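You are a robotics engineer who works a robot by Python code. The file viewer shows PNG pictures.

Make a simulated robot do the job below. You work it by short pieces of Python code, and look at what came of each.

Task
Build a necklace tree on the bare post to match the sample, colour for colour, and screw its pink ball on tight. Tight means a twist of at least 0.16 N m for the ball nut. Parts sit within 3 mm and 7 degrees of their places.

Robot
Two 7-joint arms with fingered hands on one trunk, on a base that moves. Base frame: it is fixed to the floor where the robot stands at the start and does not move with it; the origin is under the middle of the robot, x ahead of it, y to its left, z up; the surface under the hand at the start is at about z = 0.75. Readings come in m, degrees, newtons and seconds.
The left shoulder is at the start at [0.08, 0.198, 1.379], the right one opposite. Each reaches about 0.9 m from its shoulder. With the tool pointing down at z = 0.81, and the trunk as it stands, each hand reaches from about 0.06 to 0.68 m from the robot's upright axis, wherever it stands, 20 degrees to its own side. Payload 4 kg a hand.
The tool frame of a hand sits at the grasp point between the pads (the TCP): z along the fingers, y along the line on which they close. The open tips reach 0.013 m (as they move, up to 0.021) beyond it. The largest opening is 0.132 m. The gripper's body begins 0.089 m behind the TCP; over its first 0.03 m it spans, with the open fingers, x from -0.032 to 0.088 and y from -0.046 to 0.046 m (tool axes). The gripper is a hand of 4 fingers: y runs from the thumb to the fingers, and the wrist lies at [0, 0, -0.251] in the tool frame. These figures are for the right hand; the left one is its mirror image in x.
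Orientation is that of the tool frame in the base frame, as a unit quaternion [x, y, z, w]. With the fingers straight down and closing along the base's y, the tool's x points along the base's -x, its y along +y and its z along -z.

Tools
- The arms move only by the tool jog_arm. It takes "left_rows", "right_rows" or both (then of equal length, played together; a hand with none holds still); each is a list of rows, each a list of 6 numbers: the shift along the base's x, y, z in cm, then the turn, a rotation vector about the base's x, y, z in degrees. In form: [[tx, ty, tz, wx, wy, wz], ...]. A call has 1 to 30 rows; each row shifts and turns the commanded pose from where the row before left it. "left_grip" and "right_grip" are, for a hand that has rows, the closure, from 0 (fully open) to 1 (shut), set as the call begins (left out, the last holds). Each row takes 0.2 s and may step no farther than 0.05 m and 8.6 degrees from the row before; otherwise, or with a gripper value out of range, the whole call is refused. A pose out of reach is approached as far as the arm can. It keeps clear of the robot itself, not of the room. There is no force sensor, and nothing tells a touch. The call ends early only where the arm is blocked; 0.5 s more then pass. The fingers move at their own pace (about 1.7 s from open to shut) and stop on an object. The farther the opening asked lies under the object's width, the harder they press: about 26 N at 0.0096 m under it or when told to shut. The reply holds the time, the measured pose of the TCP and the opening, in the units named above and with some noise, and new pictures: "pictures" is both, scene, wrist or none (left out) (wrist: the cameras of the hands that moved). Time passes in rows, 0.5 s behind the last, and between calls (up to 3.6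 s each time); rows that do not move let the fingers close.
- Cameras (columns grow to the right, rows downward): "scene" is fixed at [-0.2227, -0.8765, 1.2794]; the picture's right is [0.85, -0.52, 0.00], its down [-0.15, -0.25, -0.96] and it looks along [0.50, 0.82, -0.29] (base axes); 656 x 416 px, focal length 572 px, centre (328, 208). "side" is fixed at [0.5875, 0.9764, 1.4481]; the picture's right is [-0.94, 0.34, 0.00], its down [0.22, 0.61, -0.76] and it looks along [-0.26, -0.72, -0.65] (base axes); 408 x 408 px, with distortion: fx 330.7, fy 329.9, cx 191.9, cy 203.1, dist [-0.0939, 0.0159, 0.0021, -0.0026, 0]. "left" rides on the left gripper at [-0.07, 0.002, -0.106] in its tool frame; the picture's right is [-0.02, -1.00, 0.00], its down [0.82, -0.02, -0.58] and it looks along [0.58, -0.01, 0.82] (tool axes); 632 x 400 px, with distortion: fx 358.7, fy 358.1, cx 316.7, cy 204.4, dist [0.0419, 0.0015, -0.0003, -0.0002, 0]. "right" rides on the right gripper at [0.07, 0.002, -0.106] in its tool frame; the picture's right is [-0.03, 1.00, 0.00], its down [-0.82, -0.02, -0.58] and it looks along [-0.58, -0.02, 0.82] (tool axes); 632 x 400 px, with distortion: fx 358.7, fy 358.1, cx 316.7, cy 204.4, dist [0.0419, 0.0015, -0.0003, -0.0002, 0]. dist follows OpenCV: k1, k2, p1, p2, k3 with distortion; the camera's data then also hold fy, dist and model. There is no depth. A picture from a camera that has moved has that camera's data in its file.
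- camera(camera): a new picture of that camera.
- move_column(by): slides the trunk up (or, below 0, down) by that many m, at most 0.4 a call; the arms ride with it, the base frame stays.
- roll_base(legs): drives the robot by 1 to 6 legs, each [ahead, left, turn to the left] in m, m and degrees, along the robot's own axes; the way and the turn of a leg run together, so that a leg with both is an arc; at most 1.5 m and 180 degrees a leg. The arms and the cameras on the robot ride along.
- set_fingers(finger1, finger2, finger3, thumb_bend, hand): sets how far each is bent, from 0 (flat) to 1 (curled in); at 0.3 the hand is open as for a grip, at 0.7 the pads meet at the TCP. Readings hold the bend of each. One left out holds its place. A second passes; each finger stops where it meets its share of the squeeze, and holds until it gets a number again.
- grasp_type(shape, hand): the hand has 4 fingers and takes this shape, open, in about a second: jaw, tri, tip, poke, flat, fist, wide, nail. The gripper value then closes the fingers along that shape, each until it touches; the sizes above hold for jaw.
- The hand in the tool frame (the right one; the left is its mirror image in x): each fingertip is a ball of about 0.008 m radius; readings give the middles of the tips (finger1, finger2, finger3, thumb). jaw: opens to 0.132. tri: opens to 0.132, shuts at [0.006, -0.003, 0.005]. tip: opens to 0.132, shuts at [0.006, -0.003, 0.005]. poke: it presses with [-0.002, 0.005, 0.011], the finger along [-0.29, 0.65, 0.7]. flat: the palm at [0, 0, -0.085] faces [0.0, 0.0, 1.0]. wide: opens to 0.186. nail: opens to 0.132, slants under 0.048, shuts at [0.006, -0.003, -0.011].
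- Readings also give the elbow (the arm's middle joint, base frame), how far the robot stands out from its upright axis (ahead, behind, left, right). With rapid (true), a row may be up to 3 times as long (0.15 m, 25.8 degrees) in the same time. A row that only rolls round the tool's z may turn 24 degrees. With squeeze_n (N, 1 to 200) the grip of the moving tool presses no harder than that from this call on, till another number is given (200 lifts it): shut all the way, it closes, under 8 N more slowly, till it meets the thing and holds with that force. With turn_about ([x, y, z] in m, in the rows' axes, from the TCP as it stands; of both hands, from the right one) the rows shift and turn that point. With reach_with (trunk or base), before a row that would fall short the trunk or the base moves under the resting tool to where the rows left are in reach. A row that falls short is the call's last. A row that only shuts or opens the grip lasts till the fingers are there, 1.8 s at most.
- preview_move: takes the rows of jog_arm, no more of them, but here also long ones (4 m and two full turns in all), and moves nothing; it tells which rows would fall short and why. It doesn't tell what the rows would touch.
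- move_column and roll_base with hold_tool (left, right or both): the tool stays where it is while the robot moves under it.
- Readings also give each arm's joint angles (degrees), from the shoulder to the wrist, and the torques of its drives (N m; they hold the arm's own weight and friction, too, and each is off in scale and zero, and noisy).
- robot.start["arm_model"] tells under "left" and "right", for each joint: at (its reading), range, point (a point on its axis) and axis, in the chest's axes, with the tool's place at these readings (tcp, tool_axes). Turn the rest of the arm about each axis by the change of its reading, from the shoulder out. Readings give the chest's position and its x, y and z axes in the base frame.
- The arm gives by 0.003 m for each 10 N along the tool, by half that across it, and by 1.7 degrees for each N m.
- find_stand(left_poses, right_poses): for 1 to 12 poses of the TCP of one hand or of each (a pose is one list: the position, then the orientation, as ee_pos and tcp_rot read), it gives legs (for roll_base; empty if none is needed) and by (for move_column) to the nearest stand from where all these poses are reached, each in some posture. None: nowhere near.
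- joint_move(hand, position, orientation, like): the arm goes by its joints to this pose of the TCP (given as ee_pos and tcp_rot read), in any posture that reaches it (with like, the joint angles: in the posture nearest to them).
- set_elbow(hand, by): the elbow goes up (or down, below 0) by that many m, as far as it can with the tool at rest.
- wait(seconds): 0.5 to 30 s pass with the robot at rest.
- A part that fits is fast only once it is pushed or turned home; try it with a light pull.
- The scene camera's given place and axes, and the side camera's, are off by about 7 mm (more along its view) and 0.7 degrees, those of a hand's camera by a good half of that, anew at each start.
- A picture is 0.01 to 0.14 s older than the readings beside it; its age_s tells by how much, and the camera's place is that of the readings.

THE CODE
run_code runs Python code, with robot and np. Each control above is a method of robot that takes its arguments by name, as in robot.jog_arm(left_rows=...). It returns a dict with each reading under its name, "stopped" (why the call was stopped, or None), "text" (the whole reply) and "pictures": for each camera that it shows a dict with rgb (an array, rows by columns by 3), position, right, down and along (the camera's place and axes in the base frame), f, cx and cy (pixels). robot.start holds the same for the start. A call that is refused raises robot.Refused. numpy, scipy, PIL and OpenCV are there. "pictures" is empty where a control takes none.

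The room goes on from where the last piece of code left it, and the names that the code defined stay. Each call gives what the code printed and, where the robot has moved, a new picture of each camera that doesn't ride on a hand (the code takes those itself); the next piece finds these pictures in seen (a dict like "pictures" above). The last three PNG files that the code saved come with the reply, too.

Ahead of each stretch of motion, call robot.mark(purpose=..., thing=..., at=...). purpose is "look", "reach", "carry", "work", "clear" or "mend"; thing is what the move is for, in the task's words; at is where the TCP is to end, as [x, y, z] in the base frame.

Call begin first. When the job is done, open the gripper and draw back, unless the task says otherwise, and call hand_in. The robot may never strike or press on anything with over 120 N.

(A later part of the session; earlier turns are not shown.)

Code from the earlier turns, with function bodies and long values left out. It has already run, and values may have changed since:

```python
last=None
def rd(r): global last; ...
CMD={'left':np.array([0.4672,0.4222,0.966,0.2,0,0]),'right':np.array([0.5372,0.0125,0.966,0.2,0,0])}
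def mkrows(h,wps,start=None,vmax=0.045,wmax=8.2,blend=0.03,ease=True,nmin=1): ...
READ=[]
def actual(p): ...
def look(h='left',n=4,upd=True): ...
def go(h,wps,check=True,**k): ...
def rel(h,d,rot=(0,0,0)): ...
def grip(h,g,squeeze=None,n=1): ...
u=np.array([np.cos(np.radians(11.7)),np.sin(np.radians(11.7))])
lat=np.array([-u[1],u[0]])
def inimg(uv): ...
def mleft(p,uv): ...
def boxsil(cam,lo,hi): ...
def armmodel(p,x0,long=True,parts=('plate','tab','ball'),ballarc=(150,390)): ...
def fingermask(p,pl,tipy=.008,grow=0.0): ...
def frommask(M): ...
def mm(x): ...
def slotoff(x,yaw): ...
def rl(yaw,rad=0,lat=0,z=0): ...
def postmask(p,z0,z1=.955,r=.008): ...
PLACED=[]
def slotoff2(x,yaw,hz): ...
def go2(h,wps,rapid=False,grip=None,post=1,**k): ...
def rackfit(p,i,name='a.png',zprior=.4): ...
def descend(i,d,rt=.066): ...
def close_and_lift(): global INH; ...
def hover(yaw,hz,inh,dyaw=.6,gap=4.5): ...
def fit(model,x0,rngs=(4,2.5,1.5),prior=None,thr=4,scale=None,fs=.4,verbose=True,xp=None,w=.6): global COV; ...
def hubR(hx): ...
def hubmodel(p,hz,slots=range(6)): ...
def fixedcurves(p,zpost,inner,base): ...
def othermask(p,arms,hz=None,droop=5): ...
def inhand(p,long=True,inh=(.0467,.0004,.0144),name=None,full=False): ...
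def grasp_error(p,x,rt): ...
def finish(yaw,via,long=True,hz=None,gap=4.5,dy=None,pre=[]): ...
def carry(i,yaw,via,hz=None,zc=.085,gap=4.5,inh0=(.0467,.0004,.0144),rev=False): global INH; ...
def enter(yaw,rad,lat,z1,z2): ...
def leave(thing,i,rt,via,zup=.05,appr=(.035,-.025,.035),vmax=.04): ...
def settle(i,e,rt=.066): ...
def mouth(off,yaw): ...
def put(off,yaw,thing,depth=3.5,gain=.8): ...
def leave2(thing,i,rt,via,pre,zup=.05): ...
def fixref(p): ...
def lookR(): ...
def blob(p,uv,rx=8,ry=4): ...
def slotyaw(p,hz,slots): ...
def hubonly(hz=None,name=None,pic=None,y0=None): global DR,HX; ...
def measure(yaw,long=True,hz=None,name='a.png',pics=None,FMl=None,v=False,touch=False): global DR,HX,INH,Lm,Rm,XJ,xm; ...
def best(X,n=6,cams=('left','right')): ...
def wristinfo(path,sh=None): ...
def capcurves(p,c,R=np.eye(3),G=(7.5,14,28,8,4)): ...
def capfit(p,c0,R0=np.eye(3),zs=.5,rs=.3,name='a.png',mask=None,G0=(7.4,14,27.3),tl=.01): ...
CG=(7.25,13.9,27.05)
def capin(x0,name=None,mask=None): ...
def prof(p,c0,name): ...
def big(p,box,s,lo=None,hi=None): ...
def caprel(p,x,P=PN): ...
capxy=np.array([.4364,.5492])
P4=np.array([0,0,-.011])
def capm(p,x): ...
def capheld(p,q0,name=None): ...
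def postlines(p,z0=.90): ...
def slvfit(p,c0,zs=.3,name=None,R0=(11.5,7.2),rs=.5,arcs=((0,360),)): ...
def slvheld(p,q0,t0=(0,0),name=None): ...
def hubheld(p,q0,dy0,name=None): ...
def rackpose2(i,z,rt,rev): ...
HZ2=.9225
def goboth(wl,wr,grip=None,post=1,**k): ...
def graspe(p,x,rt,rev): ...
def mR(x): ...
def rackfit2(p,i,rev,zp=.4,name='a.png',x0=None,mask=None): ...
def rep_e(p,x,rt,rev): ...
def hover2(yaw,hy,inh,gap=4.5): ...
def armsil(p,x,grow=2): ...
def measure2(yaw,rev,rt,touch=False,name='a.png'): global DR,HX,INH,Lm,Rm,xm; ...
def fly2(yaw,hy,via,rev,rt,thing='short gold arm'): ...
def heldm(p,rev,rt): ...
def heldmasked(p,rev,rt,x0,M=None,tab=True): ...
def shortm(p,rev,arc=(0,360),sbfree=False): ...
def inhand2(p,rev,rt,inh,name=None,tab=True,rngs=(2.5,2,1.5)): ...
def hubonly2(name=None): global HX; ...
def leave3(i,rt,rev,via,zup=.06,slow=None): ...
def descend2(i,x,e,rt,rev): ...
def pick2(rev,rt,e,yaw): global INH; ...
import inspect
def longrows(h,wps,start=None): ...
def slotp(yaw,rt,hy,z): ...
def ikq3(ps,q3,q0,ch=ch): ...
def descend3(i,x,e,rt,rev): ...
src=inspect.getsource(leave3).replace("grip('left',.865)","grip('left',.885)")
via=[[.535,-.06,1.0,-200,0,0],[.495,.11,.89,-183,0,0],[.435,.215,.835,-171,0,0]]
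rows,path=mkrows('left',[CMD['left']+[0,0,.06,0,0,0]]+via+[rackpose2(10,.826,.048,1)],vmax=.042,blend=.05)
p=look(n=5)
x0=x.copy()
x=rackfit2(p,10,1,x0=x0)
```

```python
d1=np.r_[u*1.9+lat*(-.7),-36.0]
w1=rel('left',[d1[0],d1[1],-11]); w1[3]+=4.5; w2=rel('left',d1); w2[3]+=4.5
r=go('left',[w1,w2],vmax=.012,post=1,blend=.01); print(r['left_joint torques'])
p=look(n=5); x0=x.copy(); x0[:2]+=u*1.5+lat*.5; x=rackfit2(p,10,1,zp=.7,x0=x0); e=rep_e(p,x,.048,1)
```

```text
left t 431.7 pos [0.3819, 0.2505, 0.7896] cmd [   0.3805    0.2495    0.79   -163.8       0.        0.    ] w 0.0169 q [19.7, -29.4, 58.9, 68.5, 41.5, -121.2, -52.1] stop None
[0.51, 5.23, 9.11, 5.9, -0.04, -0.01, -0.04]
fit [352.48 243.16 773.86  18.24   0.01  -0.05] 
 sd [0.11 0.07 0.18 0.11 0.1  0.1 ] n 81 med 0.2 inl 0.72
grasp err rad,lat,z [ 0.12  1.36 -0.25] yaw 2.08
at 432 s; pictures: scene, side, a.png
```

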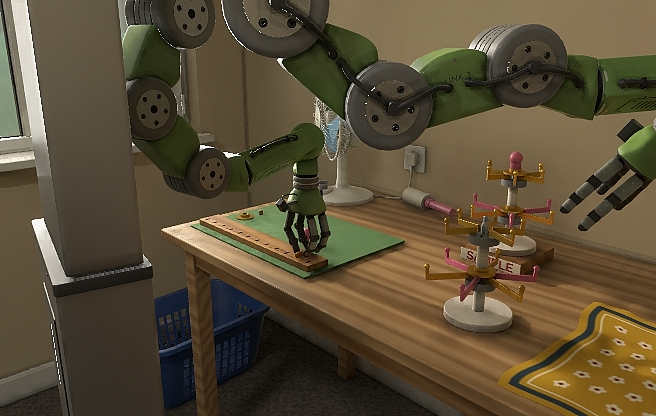

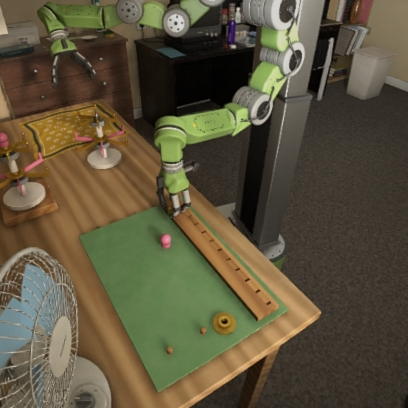

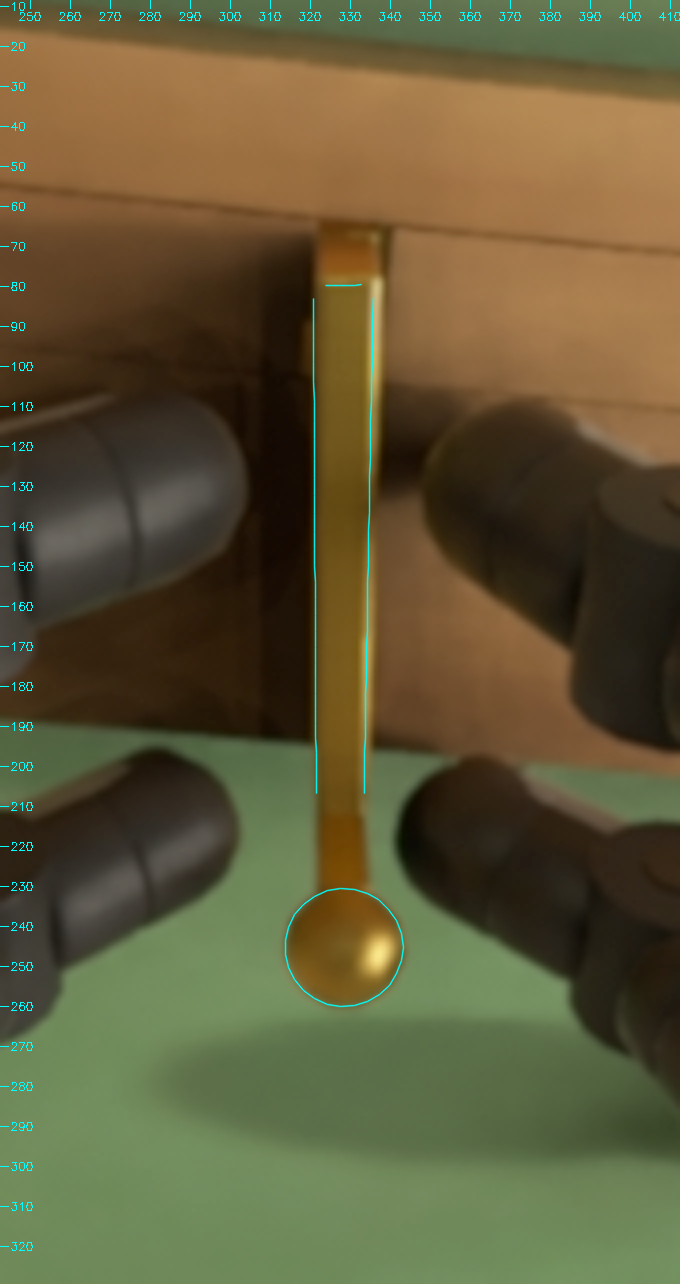

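```python
dy=pick2(1,.048,e,207.5)
```

```text
grip 0.0033 jaw [[-0.0179, 0.0071, 0.0044], [0.0175, 0.0086, 0.0036], [0.0185, -0.0079, 0.0057], [-0.0182, -0.0087, 0.0034]] None
guess [-29.9   1.   14.5]
in hand [-29.9   0.9  14.3] dyaw -0.2 pitch,roll [-0.5 -0.7] sd [0.06 0.06 0.15 0.17]
at 434 s; pictures: scene, side, c.png
```

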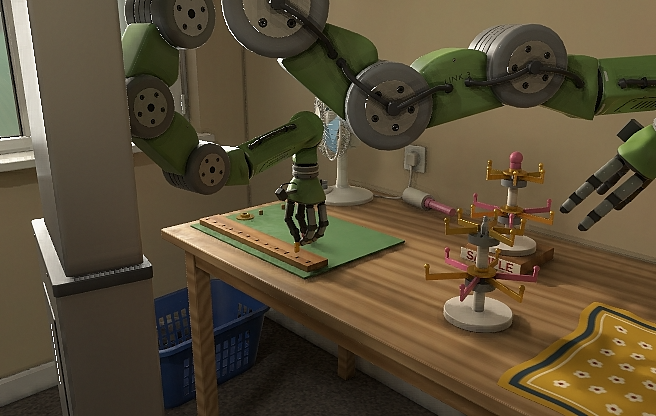

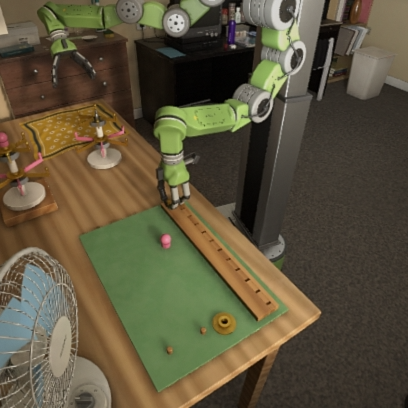

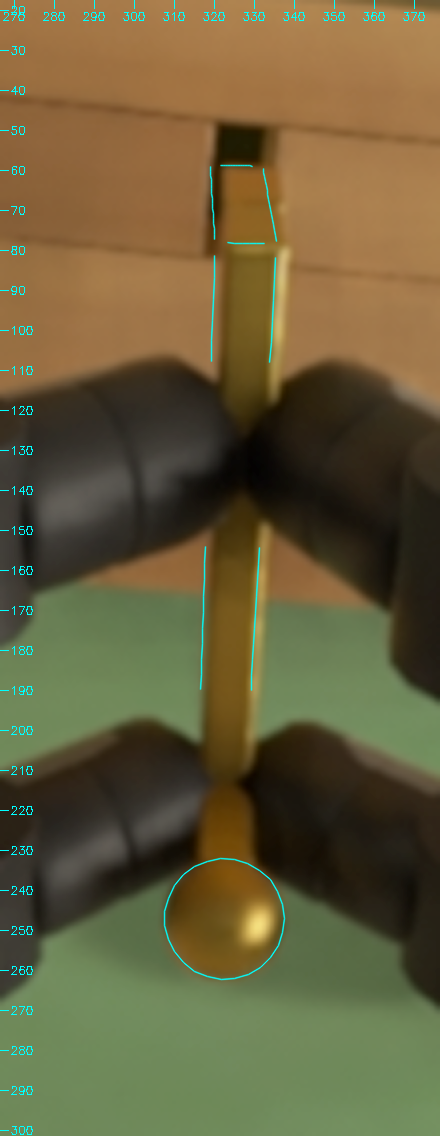

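```python
INH=np.array([-.0297,.0001,.0146])
hv=hover2(207.4,-331.3,INH)+[-.0005,-.0018,0,0,0,0]; out=np.r_[rl(207.4,.008),0,0,0]
wps=[[.42,.225,.85,-172,0,0],[.485,.09,.94,-232,0,0],[.475,-.08,1.012,-295,0,0],hv+out+[0,0,.036,0,0,0],hv+[0,0,.016,0,0,0]]
rows,path=mkrows('left',wps,vmax=.04,blend=.06); print(len(rows),wristinfo(path)[::3].tolist())
print(np.round([np.r_[q[:3],q[3]] for q in path[-12:]],3))
r=go('left',wps,vmax=.04,blend=.06)
r=go('left',[hv],vmax=.006,post=1)
off=measure2(207.4,1,.048)
```

```text
23 [[0.339, 20.161, 0.243, 0.417], [0.375, 11.09, 0.195, 0.422], [0.394, 2.755, 0.16, 0.425], [0.416, -4.936, 0.125, 0.434], [0.431, -12.924, 0.096, 0.441], [0.446, -21.042, 0.069, 0.451], [0.472, -28.516, 0.053, 0.475], [0.512, -35.057, 0.062, 0.516]]
[[   0.482    0.036    0.963 -251.89 ]
 [   0.481    0.015    0.972 -259.762]
 [   0.479   -0.006    0.981 -267.634]
 [   0.478   -0.027    0.99  -275.506]
 [   0.477   -0.049    0.998 -283.378]
 [   0.477   -0.07     1.003 -291.25 ]
 [   0.477   -0.093    1.006 -299.122]
 [   0.478   -0.115    1.005 -306.993]
 [   0.48    -0.138    1.001 -314.865]
 [   0.482   -0.162    0.997 -322.737]
 [   0.484   -0.184    0.99  -330.607]
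 [   0.491   -0.183    0.972 -331.3  ]]
left t 439.5 pos [0.4919, -0.184, 0.9714] cmd [   0.4907   -0.1832    0.9719 -331.3       0.        0.    ] w 0.0034 q [-36.7, 26.8, 37.7, 52.1, 68.8, -158.2, -135.6] stop None
left t 440.8 pos [0.4913, -0.1809, 0.9544] cmd [   0.4907   -0.1832    0.9559 -331.3       0.        0.    ] w 0.0034 q [-36.6, 26.6, 34.5, 53.7, 64.1, -152.9, -140.4] stop None
in hand [-29.7  -0.3  14.6] dyaw -0.7 pitch,roll [0.1 0.5] sd [0.05 0.05 0.16 0.13]
hub [-0.1  0.1  0.4 26.5 -0.7 -0.8] slot yaw 206.5 arm ypr [-151.7    0.     0.4] dL [ 0.1  0.  -0.1  0.8  0.2 -1.2] dR [ 0.  -0.   0.  -0.2 -0.2 -0.1] inhand [-29.7  -0.3  14.7]
OFF rad,lat,z [-0.43  1.46  4.15] +- [0.17 0.14 0.29] torques [-0.44, 17.37, 10.66, 5.43, -0.06, -0.02, -0.06]
at 441 s; pictures: scene, side, a.png
```

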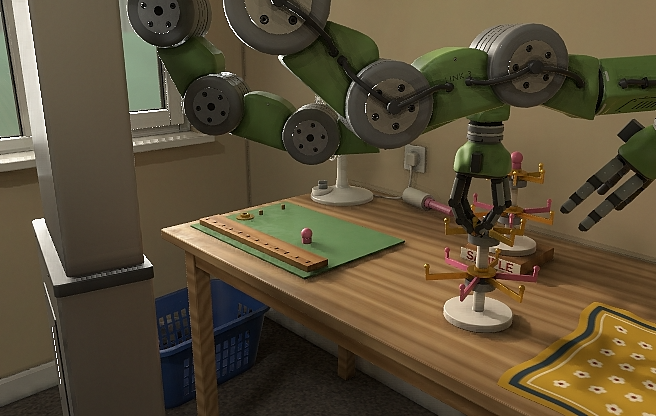

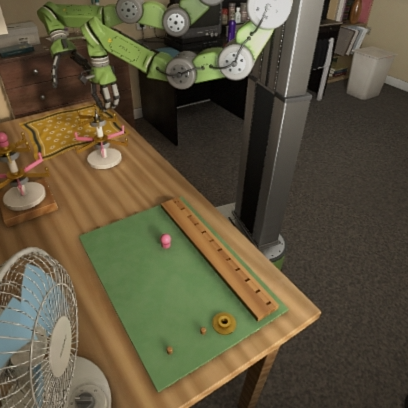

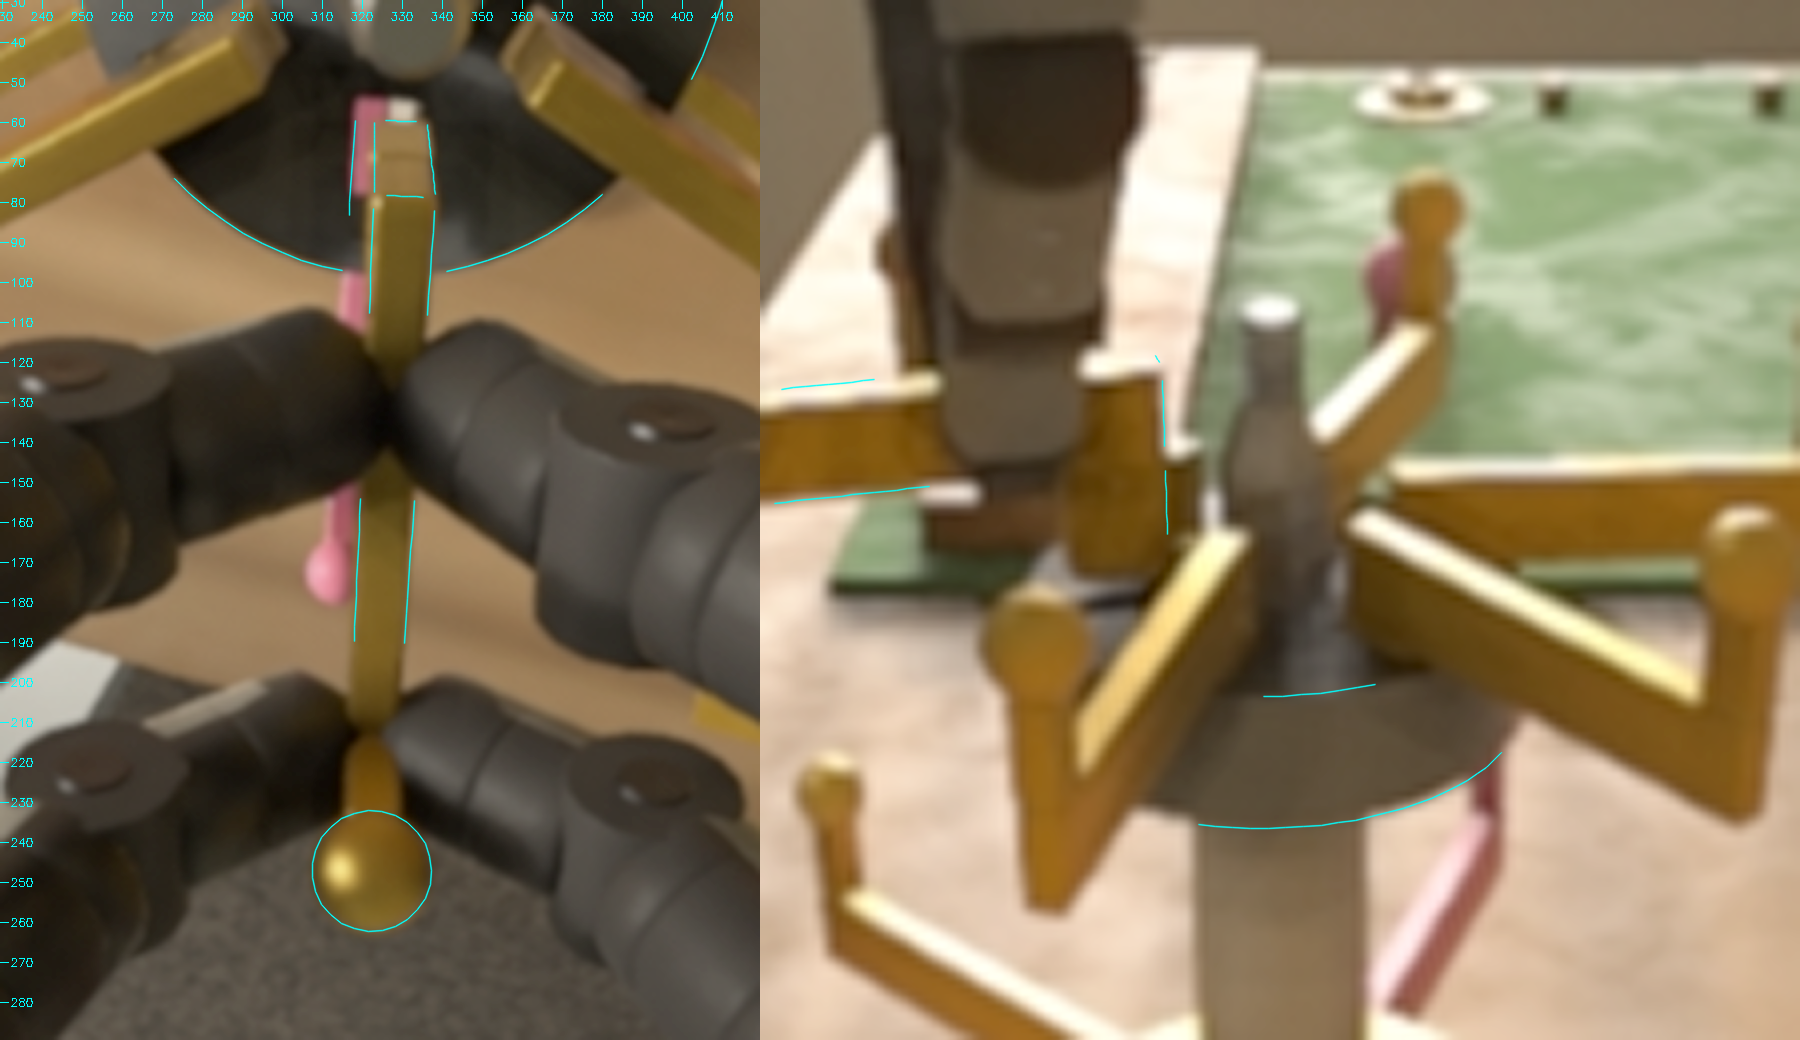

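```python
put(np.array([-.35,1.2,4.1]),207.,'short gold arm',gain=.75)
off=measure2(207.,1,.048,touch=True)
```

```text
at mouth [-0.32  1.13  0.  ]
left t 442.5 pos [0.4901, -0.1811, 0.9473] cmd [   0.4901   -0.1826    0.9483 -331.3       0.        0.    ] w 0.0034 q [-36.7, 26.4, 33.2, 54.6, 62.9, -151.5, -141.5] stop None
in hand [-29.8  -0.1  14.5] dyaw -0.67 pitch,roll [-0.   0.2] sd [0.18 0.14 0.36 0.22]
hub [-0.4  0.3  0.4 26.5 -1.3 -1.3] slot yaw 206.5 arm ypr [-152.2   -0.    -0.1] dL [ 0.1  0.  -0.   0.2  0.4 -1.9] dR [ 0.  -0.   0.  -0.2 -0.1 -0.1] inhand [-29.7  -0.3  14.6]
OFF rad,lat,z [ 0.13  0.44 -3.36] +- [0.36 0.53 0.45] torques [-0.13, 16.24, 10.62, 5.56, 0.02, -0.11, 0.01]
at 443 s; pictures: scene, side, a.png
```

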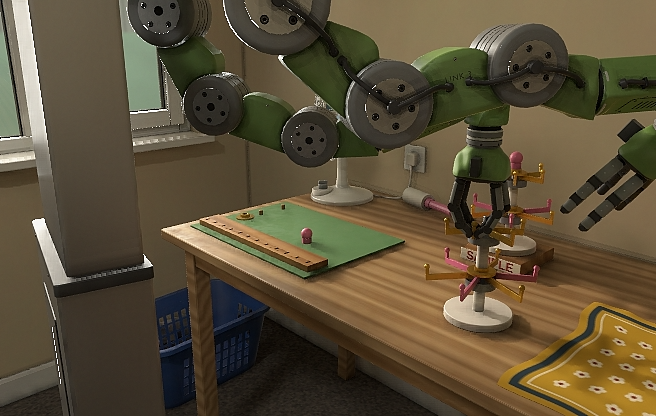

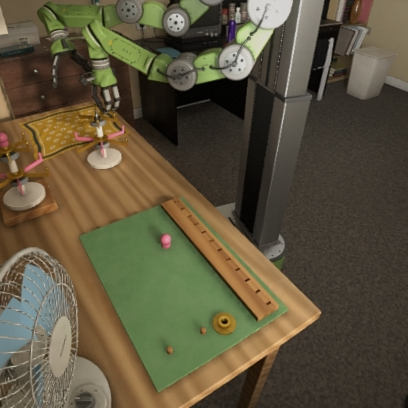

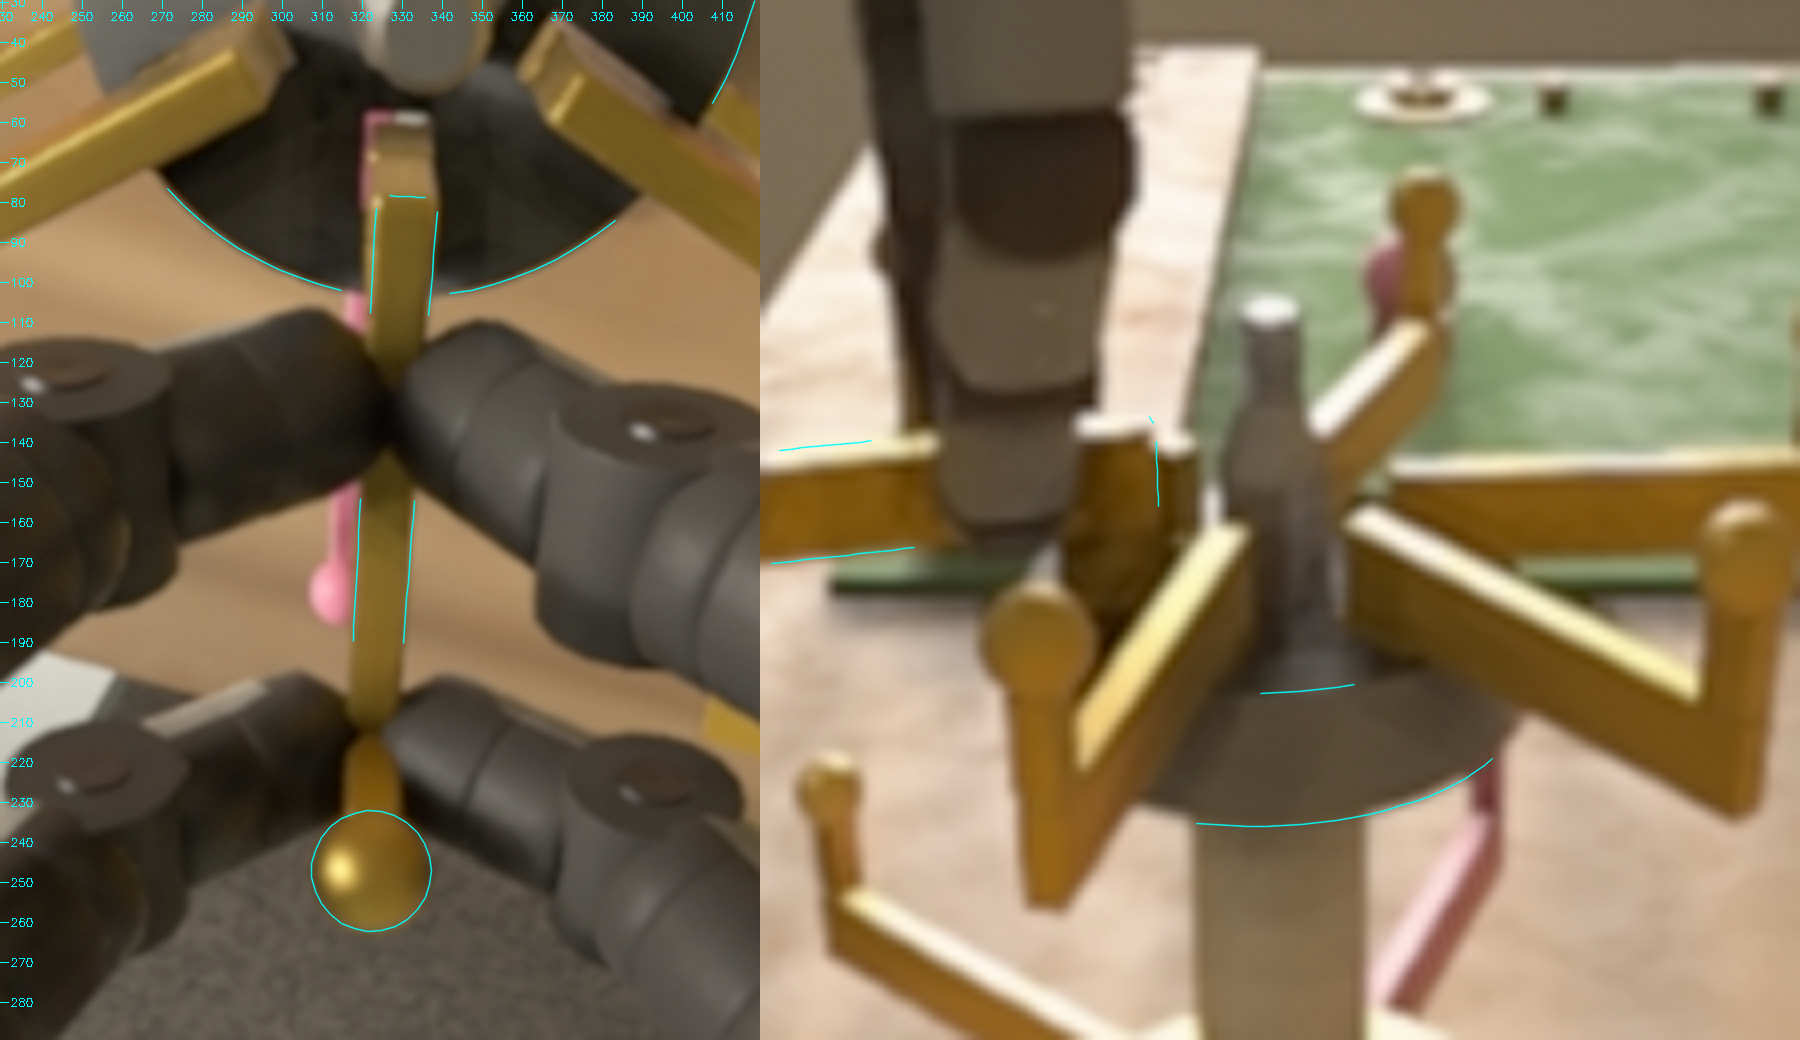

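```python
go('left',[rel('left',rl(207,-.4,-.1,-11.2))],vmax=.004,post=1)
off=measure2(207.,1,.048,touch=True)
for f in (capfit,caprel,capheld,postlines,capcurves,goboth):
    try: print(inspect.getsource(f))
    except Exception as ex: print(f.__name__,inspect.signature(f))
print(CG)
```

```text
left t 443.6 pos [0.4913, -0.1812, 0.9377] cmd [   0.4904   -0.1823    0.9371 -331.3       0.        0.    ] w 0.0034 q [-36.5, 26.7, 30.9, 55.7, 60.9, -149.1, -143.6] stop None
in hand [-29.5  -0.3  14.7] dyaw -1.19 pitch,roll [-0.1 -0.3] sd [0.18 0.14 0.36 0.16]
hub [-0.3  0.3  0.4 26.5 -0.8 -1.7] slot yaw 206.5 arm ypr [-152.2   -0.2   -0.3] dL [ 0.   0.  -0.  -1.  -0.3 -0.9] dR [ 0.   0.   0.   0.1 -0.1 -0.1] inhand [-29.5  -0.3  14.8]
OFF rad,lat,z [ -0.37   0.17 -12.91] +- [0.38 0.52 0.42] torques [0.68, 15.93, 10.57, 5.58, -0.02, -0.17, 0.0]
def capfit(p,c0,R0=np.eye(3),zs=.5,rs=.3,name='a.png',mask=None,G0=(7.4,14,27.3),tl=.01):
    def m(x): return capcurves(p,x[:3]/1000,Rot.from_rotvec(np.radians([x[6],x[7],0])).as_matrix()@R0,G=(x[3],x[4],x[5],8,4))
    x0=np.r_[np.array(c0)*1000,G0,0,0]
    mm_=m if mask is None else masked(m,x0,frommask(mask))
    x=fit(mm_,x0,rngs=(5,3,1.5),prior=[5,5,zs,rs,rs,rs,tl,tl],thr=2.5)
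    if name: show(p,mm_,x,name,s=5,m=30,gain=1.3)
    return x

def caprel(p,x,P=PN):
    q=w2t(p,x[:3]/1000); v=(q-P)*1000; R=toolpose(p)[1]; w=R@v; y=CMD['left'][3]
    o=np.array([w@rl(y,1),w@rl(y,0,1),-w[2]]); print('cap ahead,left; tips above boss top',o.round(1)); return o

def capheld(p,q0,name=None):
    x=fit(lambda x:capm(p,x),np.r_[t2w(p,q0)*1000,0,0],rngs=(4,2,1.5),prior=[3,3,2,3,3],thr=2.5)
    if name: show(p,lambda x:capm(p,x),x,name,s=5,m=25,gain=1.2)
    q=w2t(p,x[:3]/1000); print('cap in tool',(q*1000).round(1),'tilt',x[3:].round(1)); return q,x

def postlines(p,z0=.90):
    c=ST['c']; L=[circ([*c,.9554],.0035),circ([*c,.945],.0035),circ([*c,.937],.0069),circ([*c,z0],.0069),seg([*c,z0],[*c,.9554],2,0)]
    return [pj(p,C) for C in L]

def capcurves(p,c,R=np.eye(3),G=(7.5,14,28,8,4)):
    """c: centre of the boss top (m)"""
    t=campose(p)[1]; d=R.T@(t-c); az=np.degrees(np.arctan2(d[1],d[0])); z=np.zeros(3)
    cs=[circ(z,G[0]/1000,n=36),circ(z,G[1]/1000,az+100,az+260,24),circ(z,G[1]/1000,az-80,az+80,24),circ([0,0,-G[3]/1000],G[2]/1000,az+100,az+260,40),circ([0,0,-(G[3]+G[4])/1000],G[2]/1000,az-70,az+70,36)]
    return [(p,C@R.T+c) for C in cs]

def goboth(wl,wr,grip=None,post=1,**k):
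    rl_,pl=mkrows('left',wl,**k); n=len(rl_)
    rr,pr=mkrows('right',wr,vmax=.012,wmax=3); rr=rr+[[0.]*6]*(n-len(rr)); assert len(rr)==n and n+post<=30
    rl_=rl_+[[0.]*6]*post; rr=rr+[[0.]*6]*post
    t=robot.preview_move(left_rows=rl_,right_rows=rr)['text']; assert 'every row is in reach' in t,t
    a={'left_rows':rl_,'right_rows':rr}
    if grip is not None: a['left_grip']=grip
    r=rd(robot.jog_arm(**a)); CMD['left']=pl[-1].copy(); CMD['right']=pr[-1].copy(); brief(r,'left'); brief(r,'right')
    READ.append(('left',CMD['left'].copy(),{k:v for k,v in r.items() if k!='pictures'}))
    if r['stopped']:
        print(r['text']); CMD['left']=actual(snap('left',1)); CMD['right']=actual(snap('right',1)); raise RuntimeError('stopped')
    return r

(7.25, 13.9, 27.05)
at 444 s; pictures: scene, side, a.png
```

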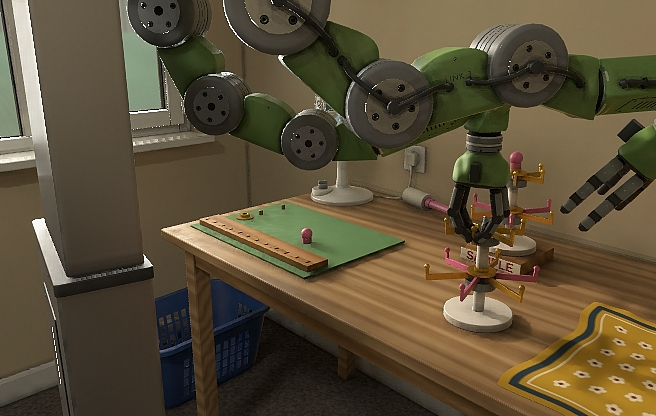

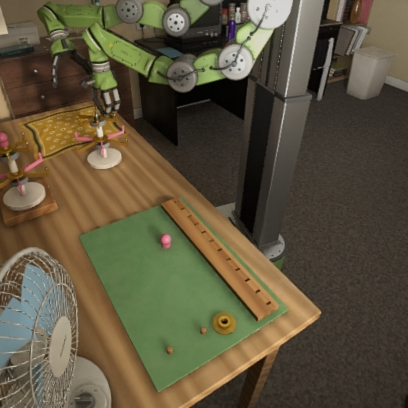

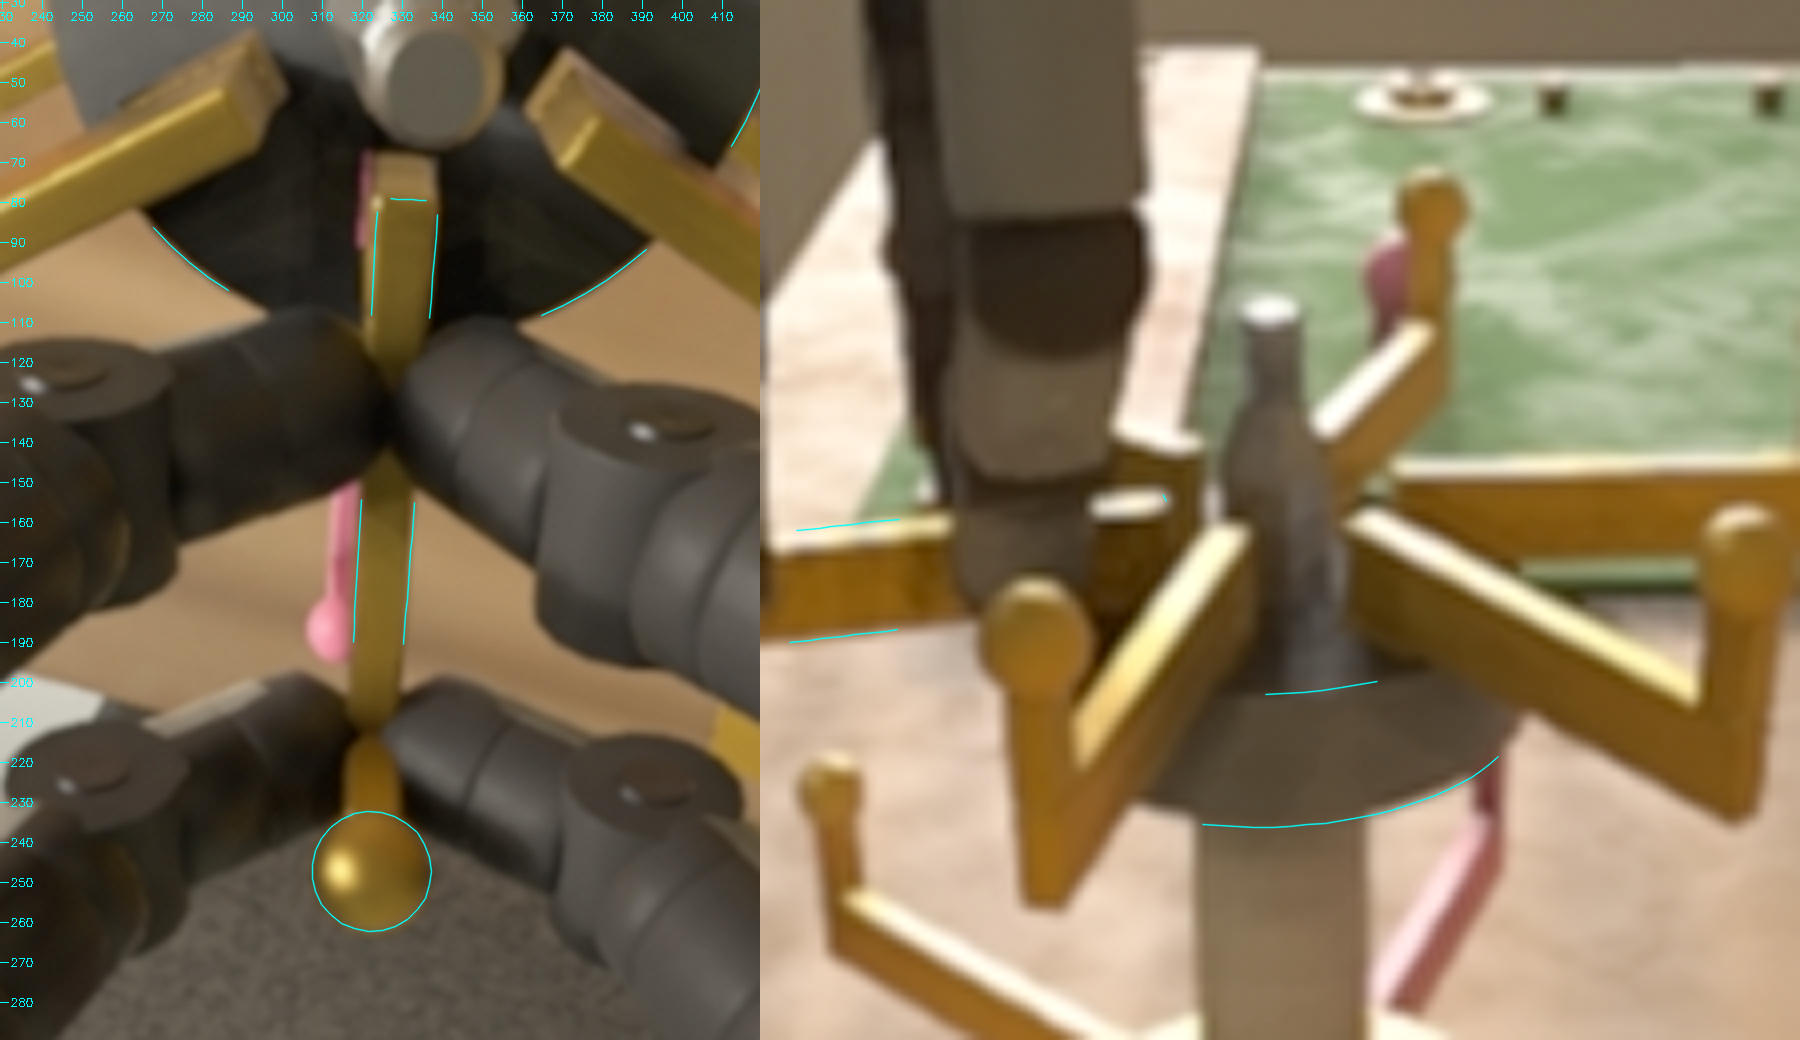

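```python
PLACED.append((207.,HZ2,False))
ch2=np.array(last['chest position'])-[0,0,.095]
for ps in ([.384,.633,.755,-178,0,0],[.534,-.158,.995,-183,0,0],[.534,-.158,.9325,-183,0,0],[.534,-.158,1.015,-183,0,0],[.438,.3555,.785,-183,0,0],[.50,.15,.93,-183,0,0]):
    for q3 in (10,30,45,60,75):
        q,er=ikq3(np.array(ps),q3,np.array([0,30,70,20,40,-120,-40.]),ch2)
        print(ps[:3],q.round(0),round(er,2))
for h,cm,r in READ:
    if h=='left' and 200<r.get('time',r.get('t',0))<300 and False: pass
print([ (round(r[[k for k in r if 'time' in k][0]],1),cm.round(4).tolist(),round(r['left_gripper_width'],4)) for h,cm,r in READ if h=='left' and cm[1]>.55 and cm[0]>.4][-14:])
print(capxy)
```

```text
[0.384, 0.633, 0.755] [  57.   51.   10.   26.   33. -105. -112.] 0.0
[0.384, 0.633, 0.755] [  57.   49.   30.   -2.  153. -269.    8.] 6.65
[0.384, 0.633, 0.755] [  57.   41.   45.   -9.   26.  -88. -119.] 21.14
[0.384, 0.633, 0.755] [  57.   33.   60.  -17.   25.  -85. -121.] 39.67
[0.384, 0.633, 0.755] [  57.   25.   75.  -24.  157. -279.   12.] 62.03
[0.534, -0.158, 0.995] [ -31.   62.   10.   47.   90. -180.   29.] 45.46
[0.534, -0.158, 0.995] [ -31.   51.   30.   38.   90. -180.   29.] 29.28
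[0.534, -0.158, 0.995] [ -31.   43.   45.   32.   90. -180.   29.] 10.79
[0.534, -0.158, 0.995] [ -31.   38.   60.   18.   68. -157.    6.] 0.0
[0.534, -0.158, 0.995] [ -31.   49.   75.  -24.  137. -236.   75.] 1.32
[0.534, -0.158, 0.9325] [ -31.   49.   10.   62.   90. -180.   29.] 19.98
[0.534, -0.158, 0.9325] [ -31.   39.   30.   51.   90. -180.   29.] 3.68
[0.534, -0.158, 0.9325] [ -31.   34.   45.   38.   69. -158.    7.] 0.0
[0.534, -0.158, 0.9325] [ -31.   32.   60.   18.  125. -219.   64.] 0.0
[0.534, -0.158, 0.9325] [ -31.   42.   75.  -24.   38. -114.  -24.] 1.6
[0.534, -0.158, 1.015] [ -31.   67.   10.   40.   90. -180.   28.] 50.37
[0.534, -0.158, 1.015] [ -31.   55.   30.   33.   90. -180.   28.] 34.55
[0.534, -0.158, 1.015] [ -31.   47.   45.   27.   90. -180.   29.] 16.37
[0.534, -0.158, 1.015] [ -31.   40.   60.   17.  107. -197.   45.] 0.0
[0.534, -0.158, 1.015] [ -31.   51.   75.  -24.   45. -127.  -17.] 2.39
[0.438, 0.3555, 0.785] [  31.   16.   10.   92.   77. -166.  -47.] 0.0
[0.438, 0.3555, 0.785] [  31.    6.   30.   79.   66. -155.  -57.] 0.0
[0.438, 0.3555, 0.785] [  31.   -1.   45.   67.  121. -214.   -3.] 0.0
[0.438, 0.3555, 0.785] [  31.   -7.   60.   54.   52. -137.  -72.] 0.0
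[0.438, 0.3555, 0.785] [  31.  -12.   75.   38.  135. -233.   11.] 0.0
[0.5, 0.15, 0.93] [   2.   21.   10.  101.   90. -180.   -5.] 96.24
[0.5, 0.15, 0.93] [   2.   13.   30.   87.   90. -180.   -5.] 83.07
[0.5, 0.15, 0.93] [   2.    7.   45.   75.   90. -180.   -5.] 67.64
[0.5, 0.15, 0.93] [   2.    3.   60.   62.   90. -180.   -5.] 47.26
[0.5, 0.15, 0.93] [   2.   -2.   75.   48.   90. -180.   -5.] 21.82
[(199.3, [0.4561, 0.5578, 0.8286, 30.0, 45.0, 0.0], 0.0449), (201.0, [0.4551, 0.5594, 0.7881, 30.0, 45.0, 0.0], 0.0449), (201.4, [0.4558, 0.5586, 0.7866, 30.0, 45.0, 0.0], 0.0449), (210.9, [0.4558, 0.5586, 0.7876, 30.0, 45.0, 0.0], 0.0266), (212.5, [0.4558, 0.5586, 0.7888, 30.0, 45.0, 0.0], 0.0506), (215.2, [0.4558, 0.5586, 0.7903, 30.0, 45.0, 0.0], 0.0608), (218.9, [0.4523, 0.5566, 0.7933, 30.0, 45.0, 0.0], 0.0608), (221.8, [0.4462, 0.5529, 0.7829, 30.0, 45.0, 0.0], 0.0608), (224.1, [0.4403, 0.5564, 0.7969, 72.0, 45.0, 0.0], 0.0608), (225.6, [0.4402, 0.5561, 0.7826, 72.0, 45.0, 0.0], 0.0608), (227.0, [0.4402, 0.5561, 0.8276, 72.0, 45.0, 0.0], 0.0608), (275.6, [0.527, 0.6607, 0.8538, 40.0, 42.0, 0.0], 0.0547), (277.3, [0.5274, 0.6593, 0.8096, 40.0, 42.0, 0.0], 0.0547), (281.0, [0.5274, 0.6593, 0.8496, 40.0, 42.0, 0.0], 0.0547)]
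[0.4364 0.5492]
at 444 s; pictures: none, as the robot has not moved
```

```python
c=CMD['left'].copy()
robot.mark(purpose="clear",thing="short gold arm",at=[float(x) for x in c[:3]+[0,0,.06]])
grip('left',.885)
go('left',[c+[0,0,.058,0,0,0]],vmax=.02,quiet=True)
robot.mark(purpose="reach",thing="gold cap",at=[.384,.633,.756])
r=rd(robot.grasp_type(shape='nail',hand='left'))
wps=[[.505,-.04,1.0,-305,0,0],[.52,.17,.95,-255,0,0],[.46,.45,.895,-205,0,0],[.384,.633,.872,-178,0,0]]
rows,path=mkrows('left',wps,vmax=.045,blend=.08); print(len(rows),wristinfo(path)[::3].tolist())
r=go('left',wps,vmax=.045,blend=.08,grip=.635,post=1)
print(r['chest position'],r['left_fingertips'],r['trunk travel left (down, up)'])
p=look(n=4); xc=capfit(p,[.384,.633,.7693],G0=CG); print(xc); o=caprel(p,xc,P4)
pR=lookR(); hubonly2('b.png')
```

```text
grip 0.0143 jaw [[-0.0178, 0.015, 0.0052], [0.0177, 0.0148, 0.0051], [0.0184, -0.0149, 0.0052], [-0.0175, -0.0159, 0.0056]] None
22 [[0.532, -36.124, 0.066, 0.536], [0.487, -25.302, 0.064, 0.491], [0.46, -12.575, 0.078, 0.467], [0.455, -0.002, 0.102, 0.466], [0.458, 14.765, 0.127, 0.475], [0.481, 30.075, 0.151, 0.504], [0.526, 43.704, 0.172, 0.553], [0.585, 55.498, 0.187, 0.614]]
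left t 453.1 pos [0.3866, 0.6336, 0.8707] cmd [   0.384    0.633    0.872 -178.       0.       0.   ] w 0.0487 q [56.9, 46.2, 20.2, 23.2, 35.1, -108.9, -110.0] stop None
[-0.0159, -0.0605, 1.3132] [[-0.0186, 0.0317, -0.0117], [0.0181, 0.0324, -0.0105], [0.0177, -0.0324, -0.0113], [-0.0172, -0.032, -0.0105]] [-0.719, 0.121]
fit [385.15 633.16 769.2    7.3   13.99  26.95  -0.    -0.  ] 
 sd [0.15 0.05 0.48 0.07 0.06 0.07 0.01 0.01] n 158 med 0.17 inl 0.91
[385.1519 633.1579 769.1983   7.301   13.9893  26.9512  -0.0004  -0.0007]
cap ahead,left; tips above boss top [  1.6   0.9 112.8]
hub [-0.1 -0.   0.2 26.5  0.2 -0.1]
at 453 s; pictures: scene, side, a.png, b.png
```

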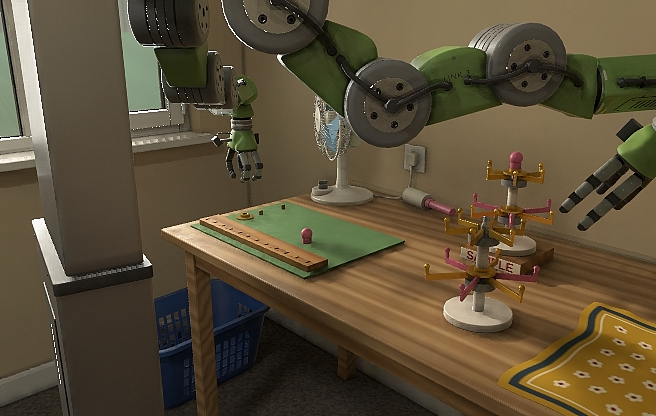

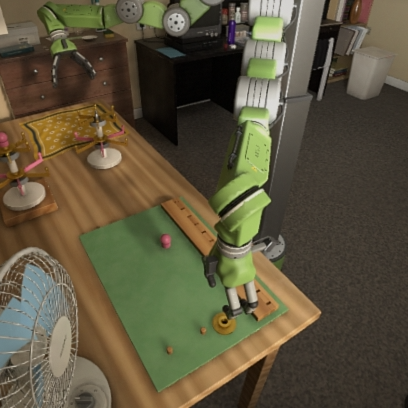

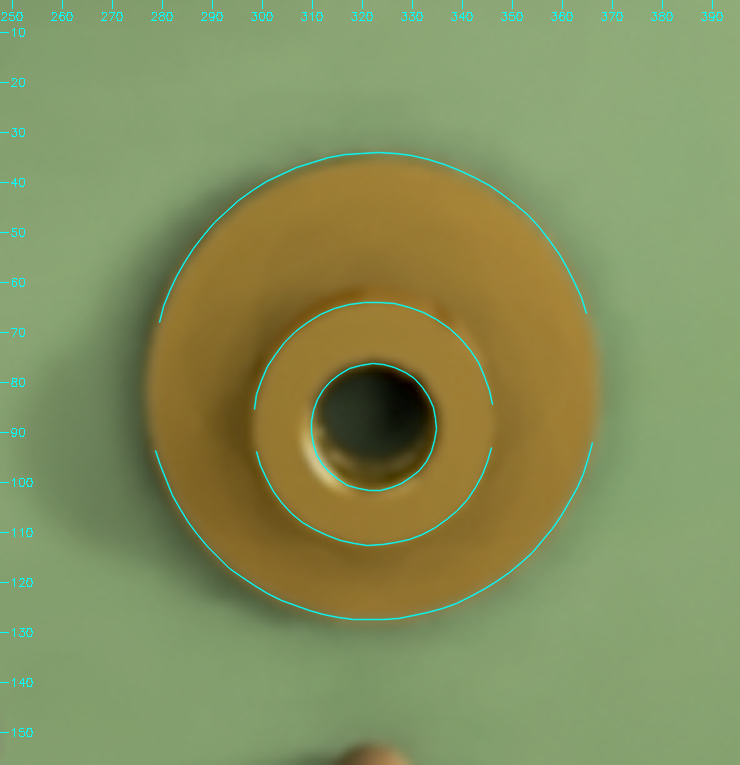

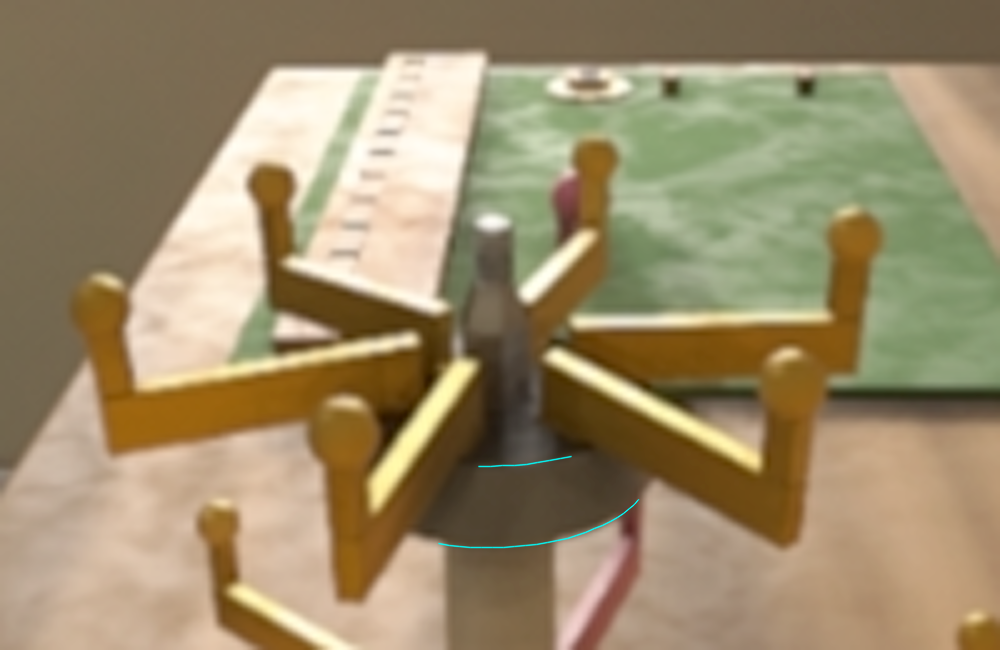

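```python
CMD0={k:v.copy() for k,v in CMD.items()}
r=rd(robot.move_column(by=-.092)); print(r['text'][:300]); print(r['left_ee_pos'],r['right_ee_pos'],r['chest position'],r['time_s'])
CMD['left'][2]-=.092; CMD['right'][2]-=.092
p=look(n=5); xc=capfit(p,xc[:3]/1000,G0=CG); print(xc); o=caprel(p,xc,P4); print(actual(p),CMD['left'])
```

```text
time_s: 457.0
left_ee_pos: [0.3859, 0.6334, 0.7788]
left_tcp_rot: [1.0, 0.019, -0.001, 0.002]
left_gripper_width: 0.0487
left_shape: nail
left_bend: [0.59, 0.59, 0.59, 0.4]
left_fingertips: [[-0.0186, 0.0317, -0.0117], [0.0181, 0.0324, -0.0105], [0.0177, -0.0324, -0.0113], [-0.0172, -0.032, -0.0105]
[0.3859, 0.6334, 0.7788] [0.5844, -0.3407, 0.9254] [-0.0161, -0.0617, 1.2276] 457.0
fit [385.66 633.61 769.     7.24  14.14  27.17  -0.    -0.  ] 
 sd [0.23 0.04 0.44 0.07 0.06 0.1  0.01 0.01] n 151 med 0.15 inl 0.86
[385.6617 633.6113 769.0037   7.2397  14.1379  27.1743  -0.0004  -0.0008]
cap ahead,left; tips above boss top [ 0.4  0.4 21.5]
[   0.386     0.634     0.7795 -177.9547    0.17     -0.1911] [   0.384    0.633    0.78  -178.       0.       0.   ]
at 457 s; pictures: scene, side, a.png
```

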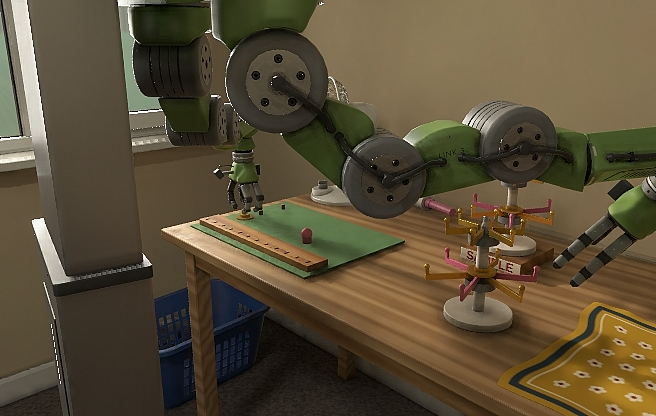

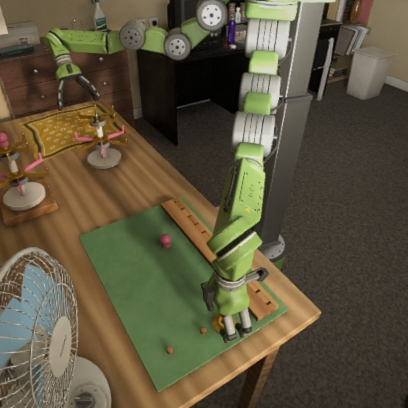

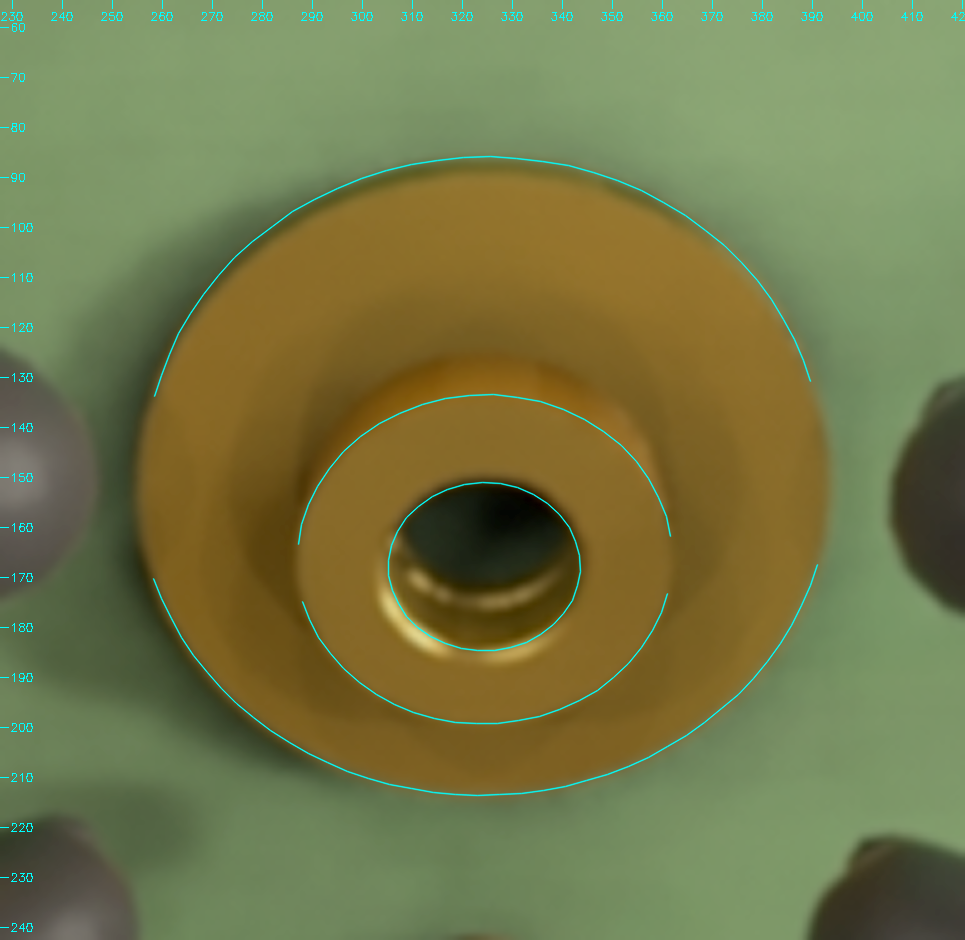

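```python
r=go('left',[rel('left',[-.2,-.3,-24.4])],vmax=.007,post=1); print(r['left_joint torques'],r['left_fingertips'],r['chest position'])
p=look(n=5); xc=capfit(p,xc[:3]/1000,G0=CG); print(xc); o=caprel(p,xc,P4); print(actual(p),CMD['left'])
```

```text
left t 458.6 pos [0.3859, 0.6322, 0.7566] cmd [   0.3838    0.6327    0.7556 -178.        0.        0.    ] w 0.0487 q [56.8, 48.8, 15.2, 20.1, 31.5, -101.3, -113.5] stop None
[0.01, 18.39, 10.04, 4.82, 0.0, -0.22, 0.0] [[-0.0186, 0.0317, -0.0117], [0.0181, 0.0324, -0.0105], [0.0177, -0.0324, -0.0113], [-0.0172, -0.032, -0.0105]] [-0.0162, -0.0619, 1.2274]
fit [385.95 633.1  768.71   7.4   14.09  27.19   0.    -0.  ] 
 sd [0.26 0.04 0.39 0.07 0.07 0.11 0.01 0.01] n 152 med 0.16 inl 0.78
[385.9549 633.1014 768.7077   7.4002  14.0945  27.1945   0.0002  -0.0006]
cap ahead,left; tips above boss top [ 0.5 -0.9 -1.7]
[   0.3864    0.6322    0.756  -177.83      0.0793   -0.1501] [   0.3838    0.6327    0.7556 -178.        0.        0.    ]
at 459 s; pictures: scene, side, a.png
```

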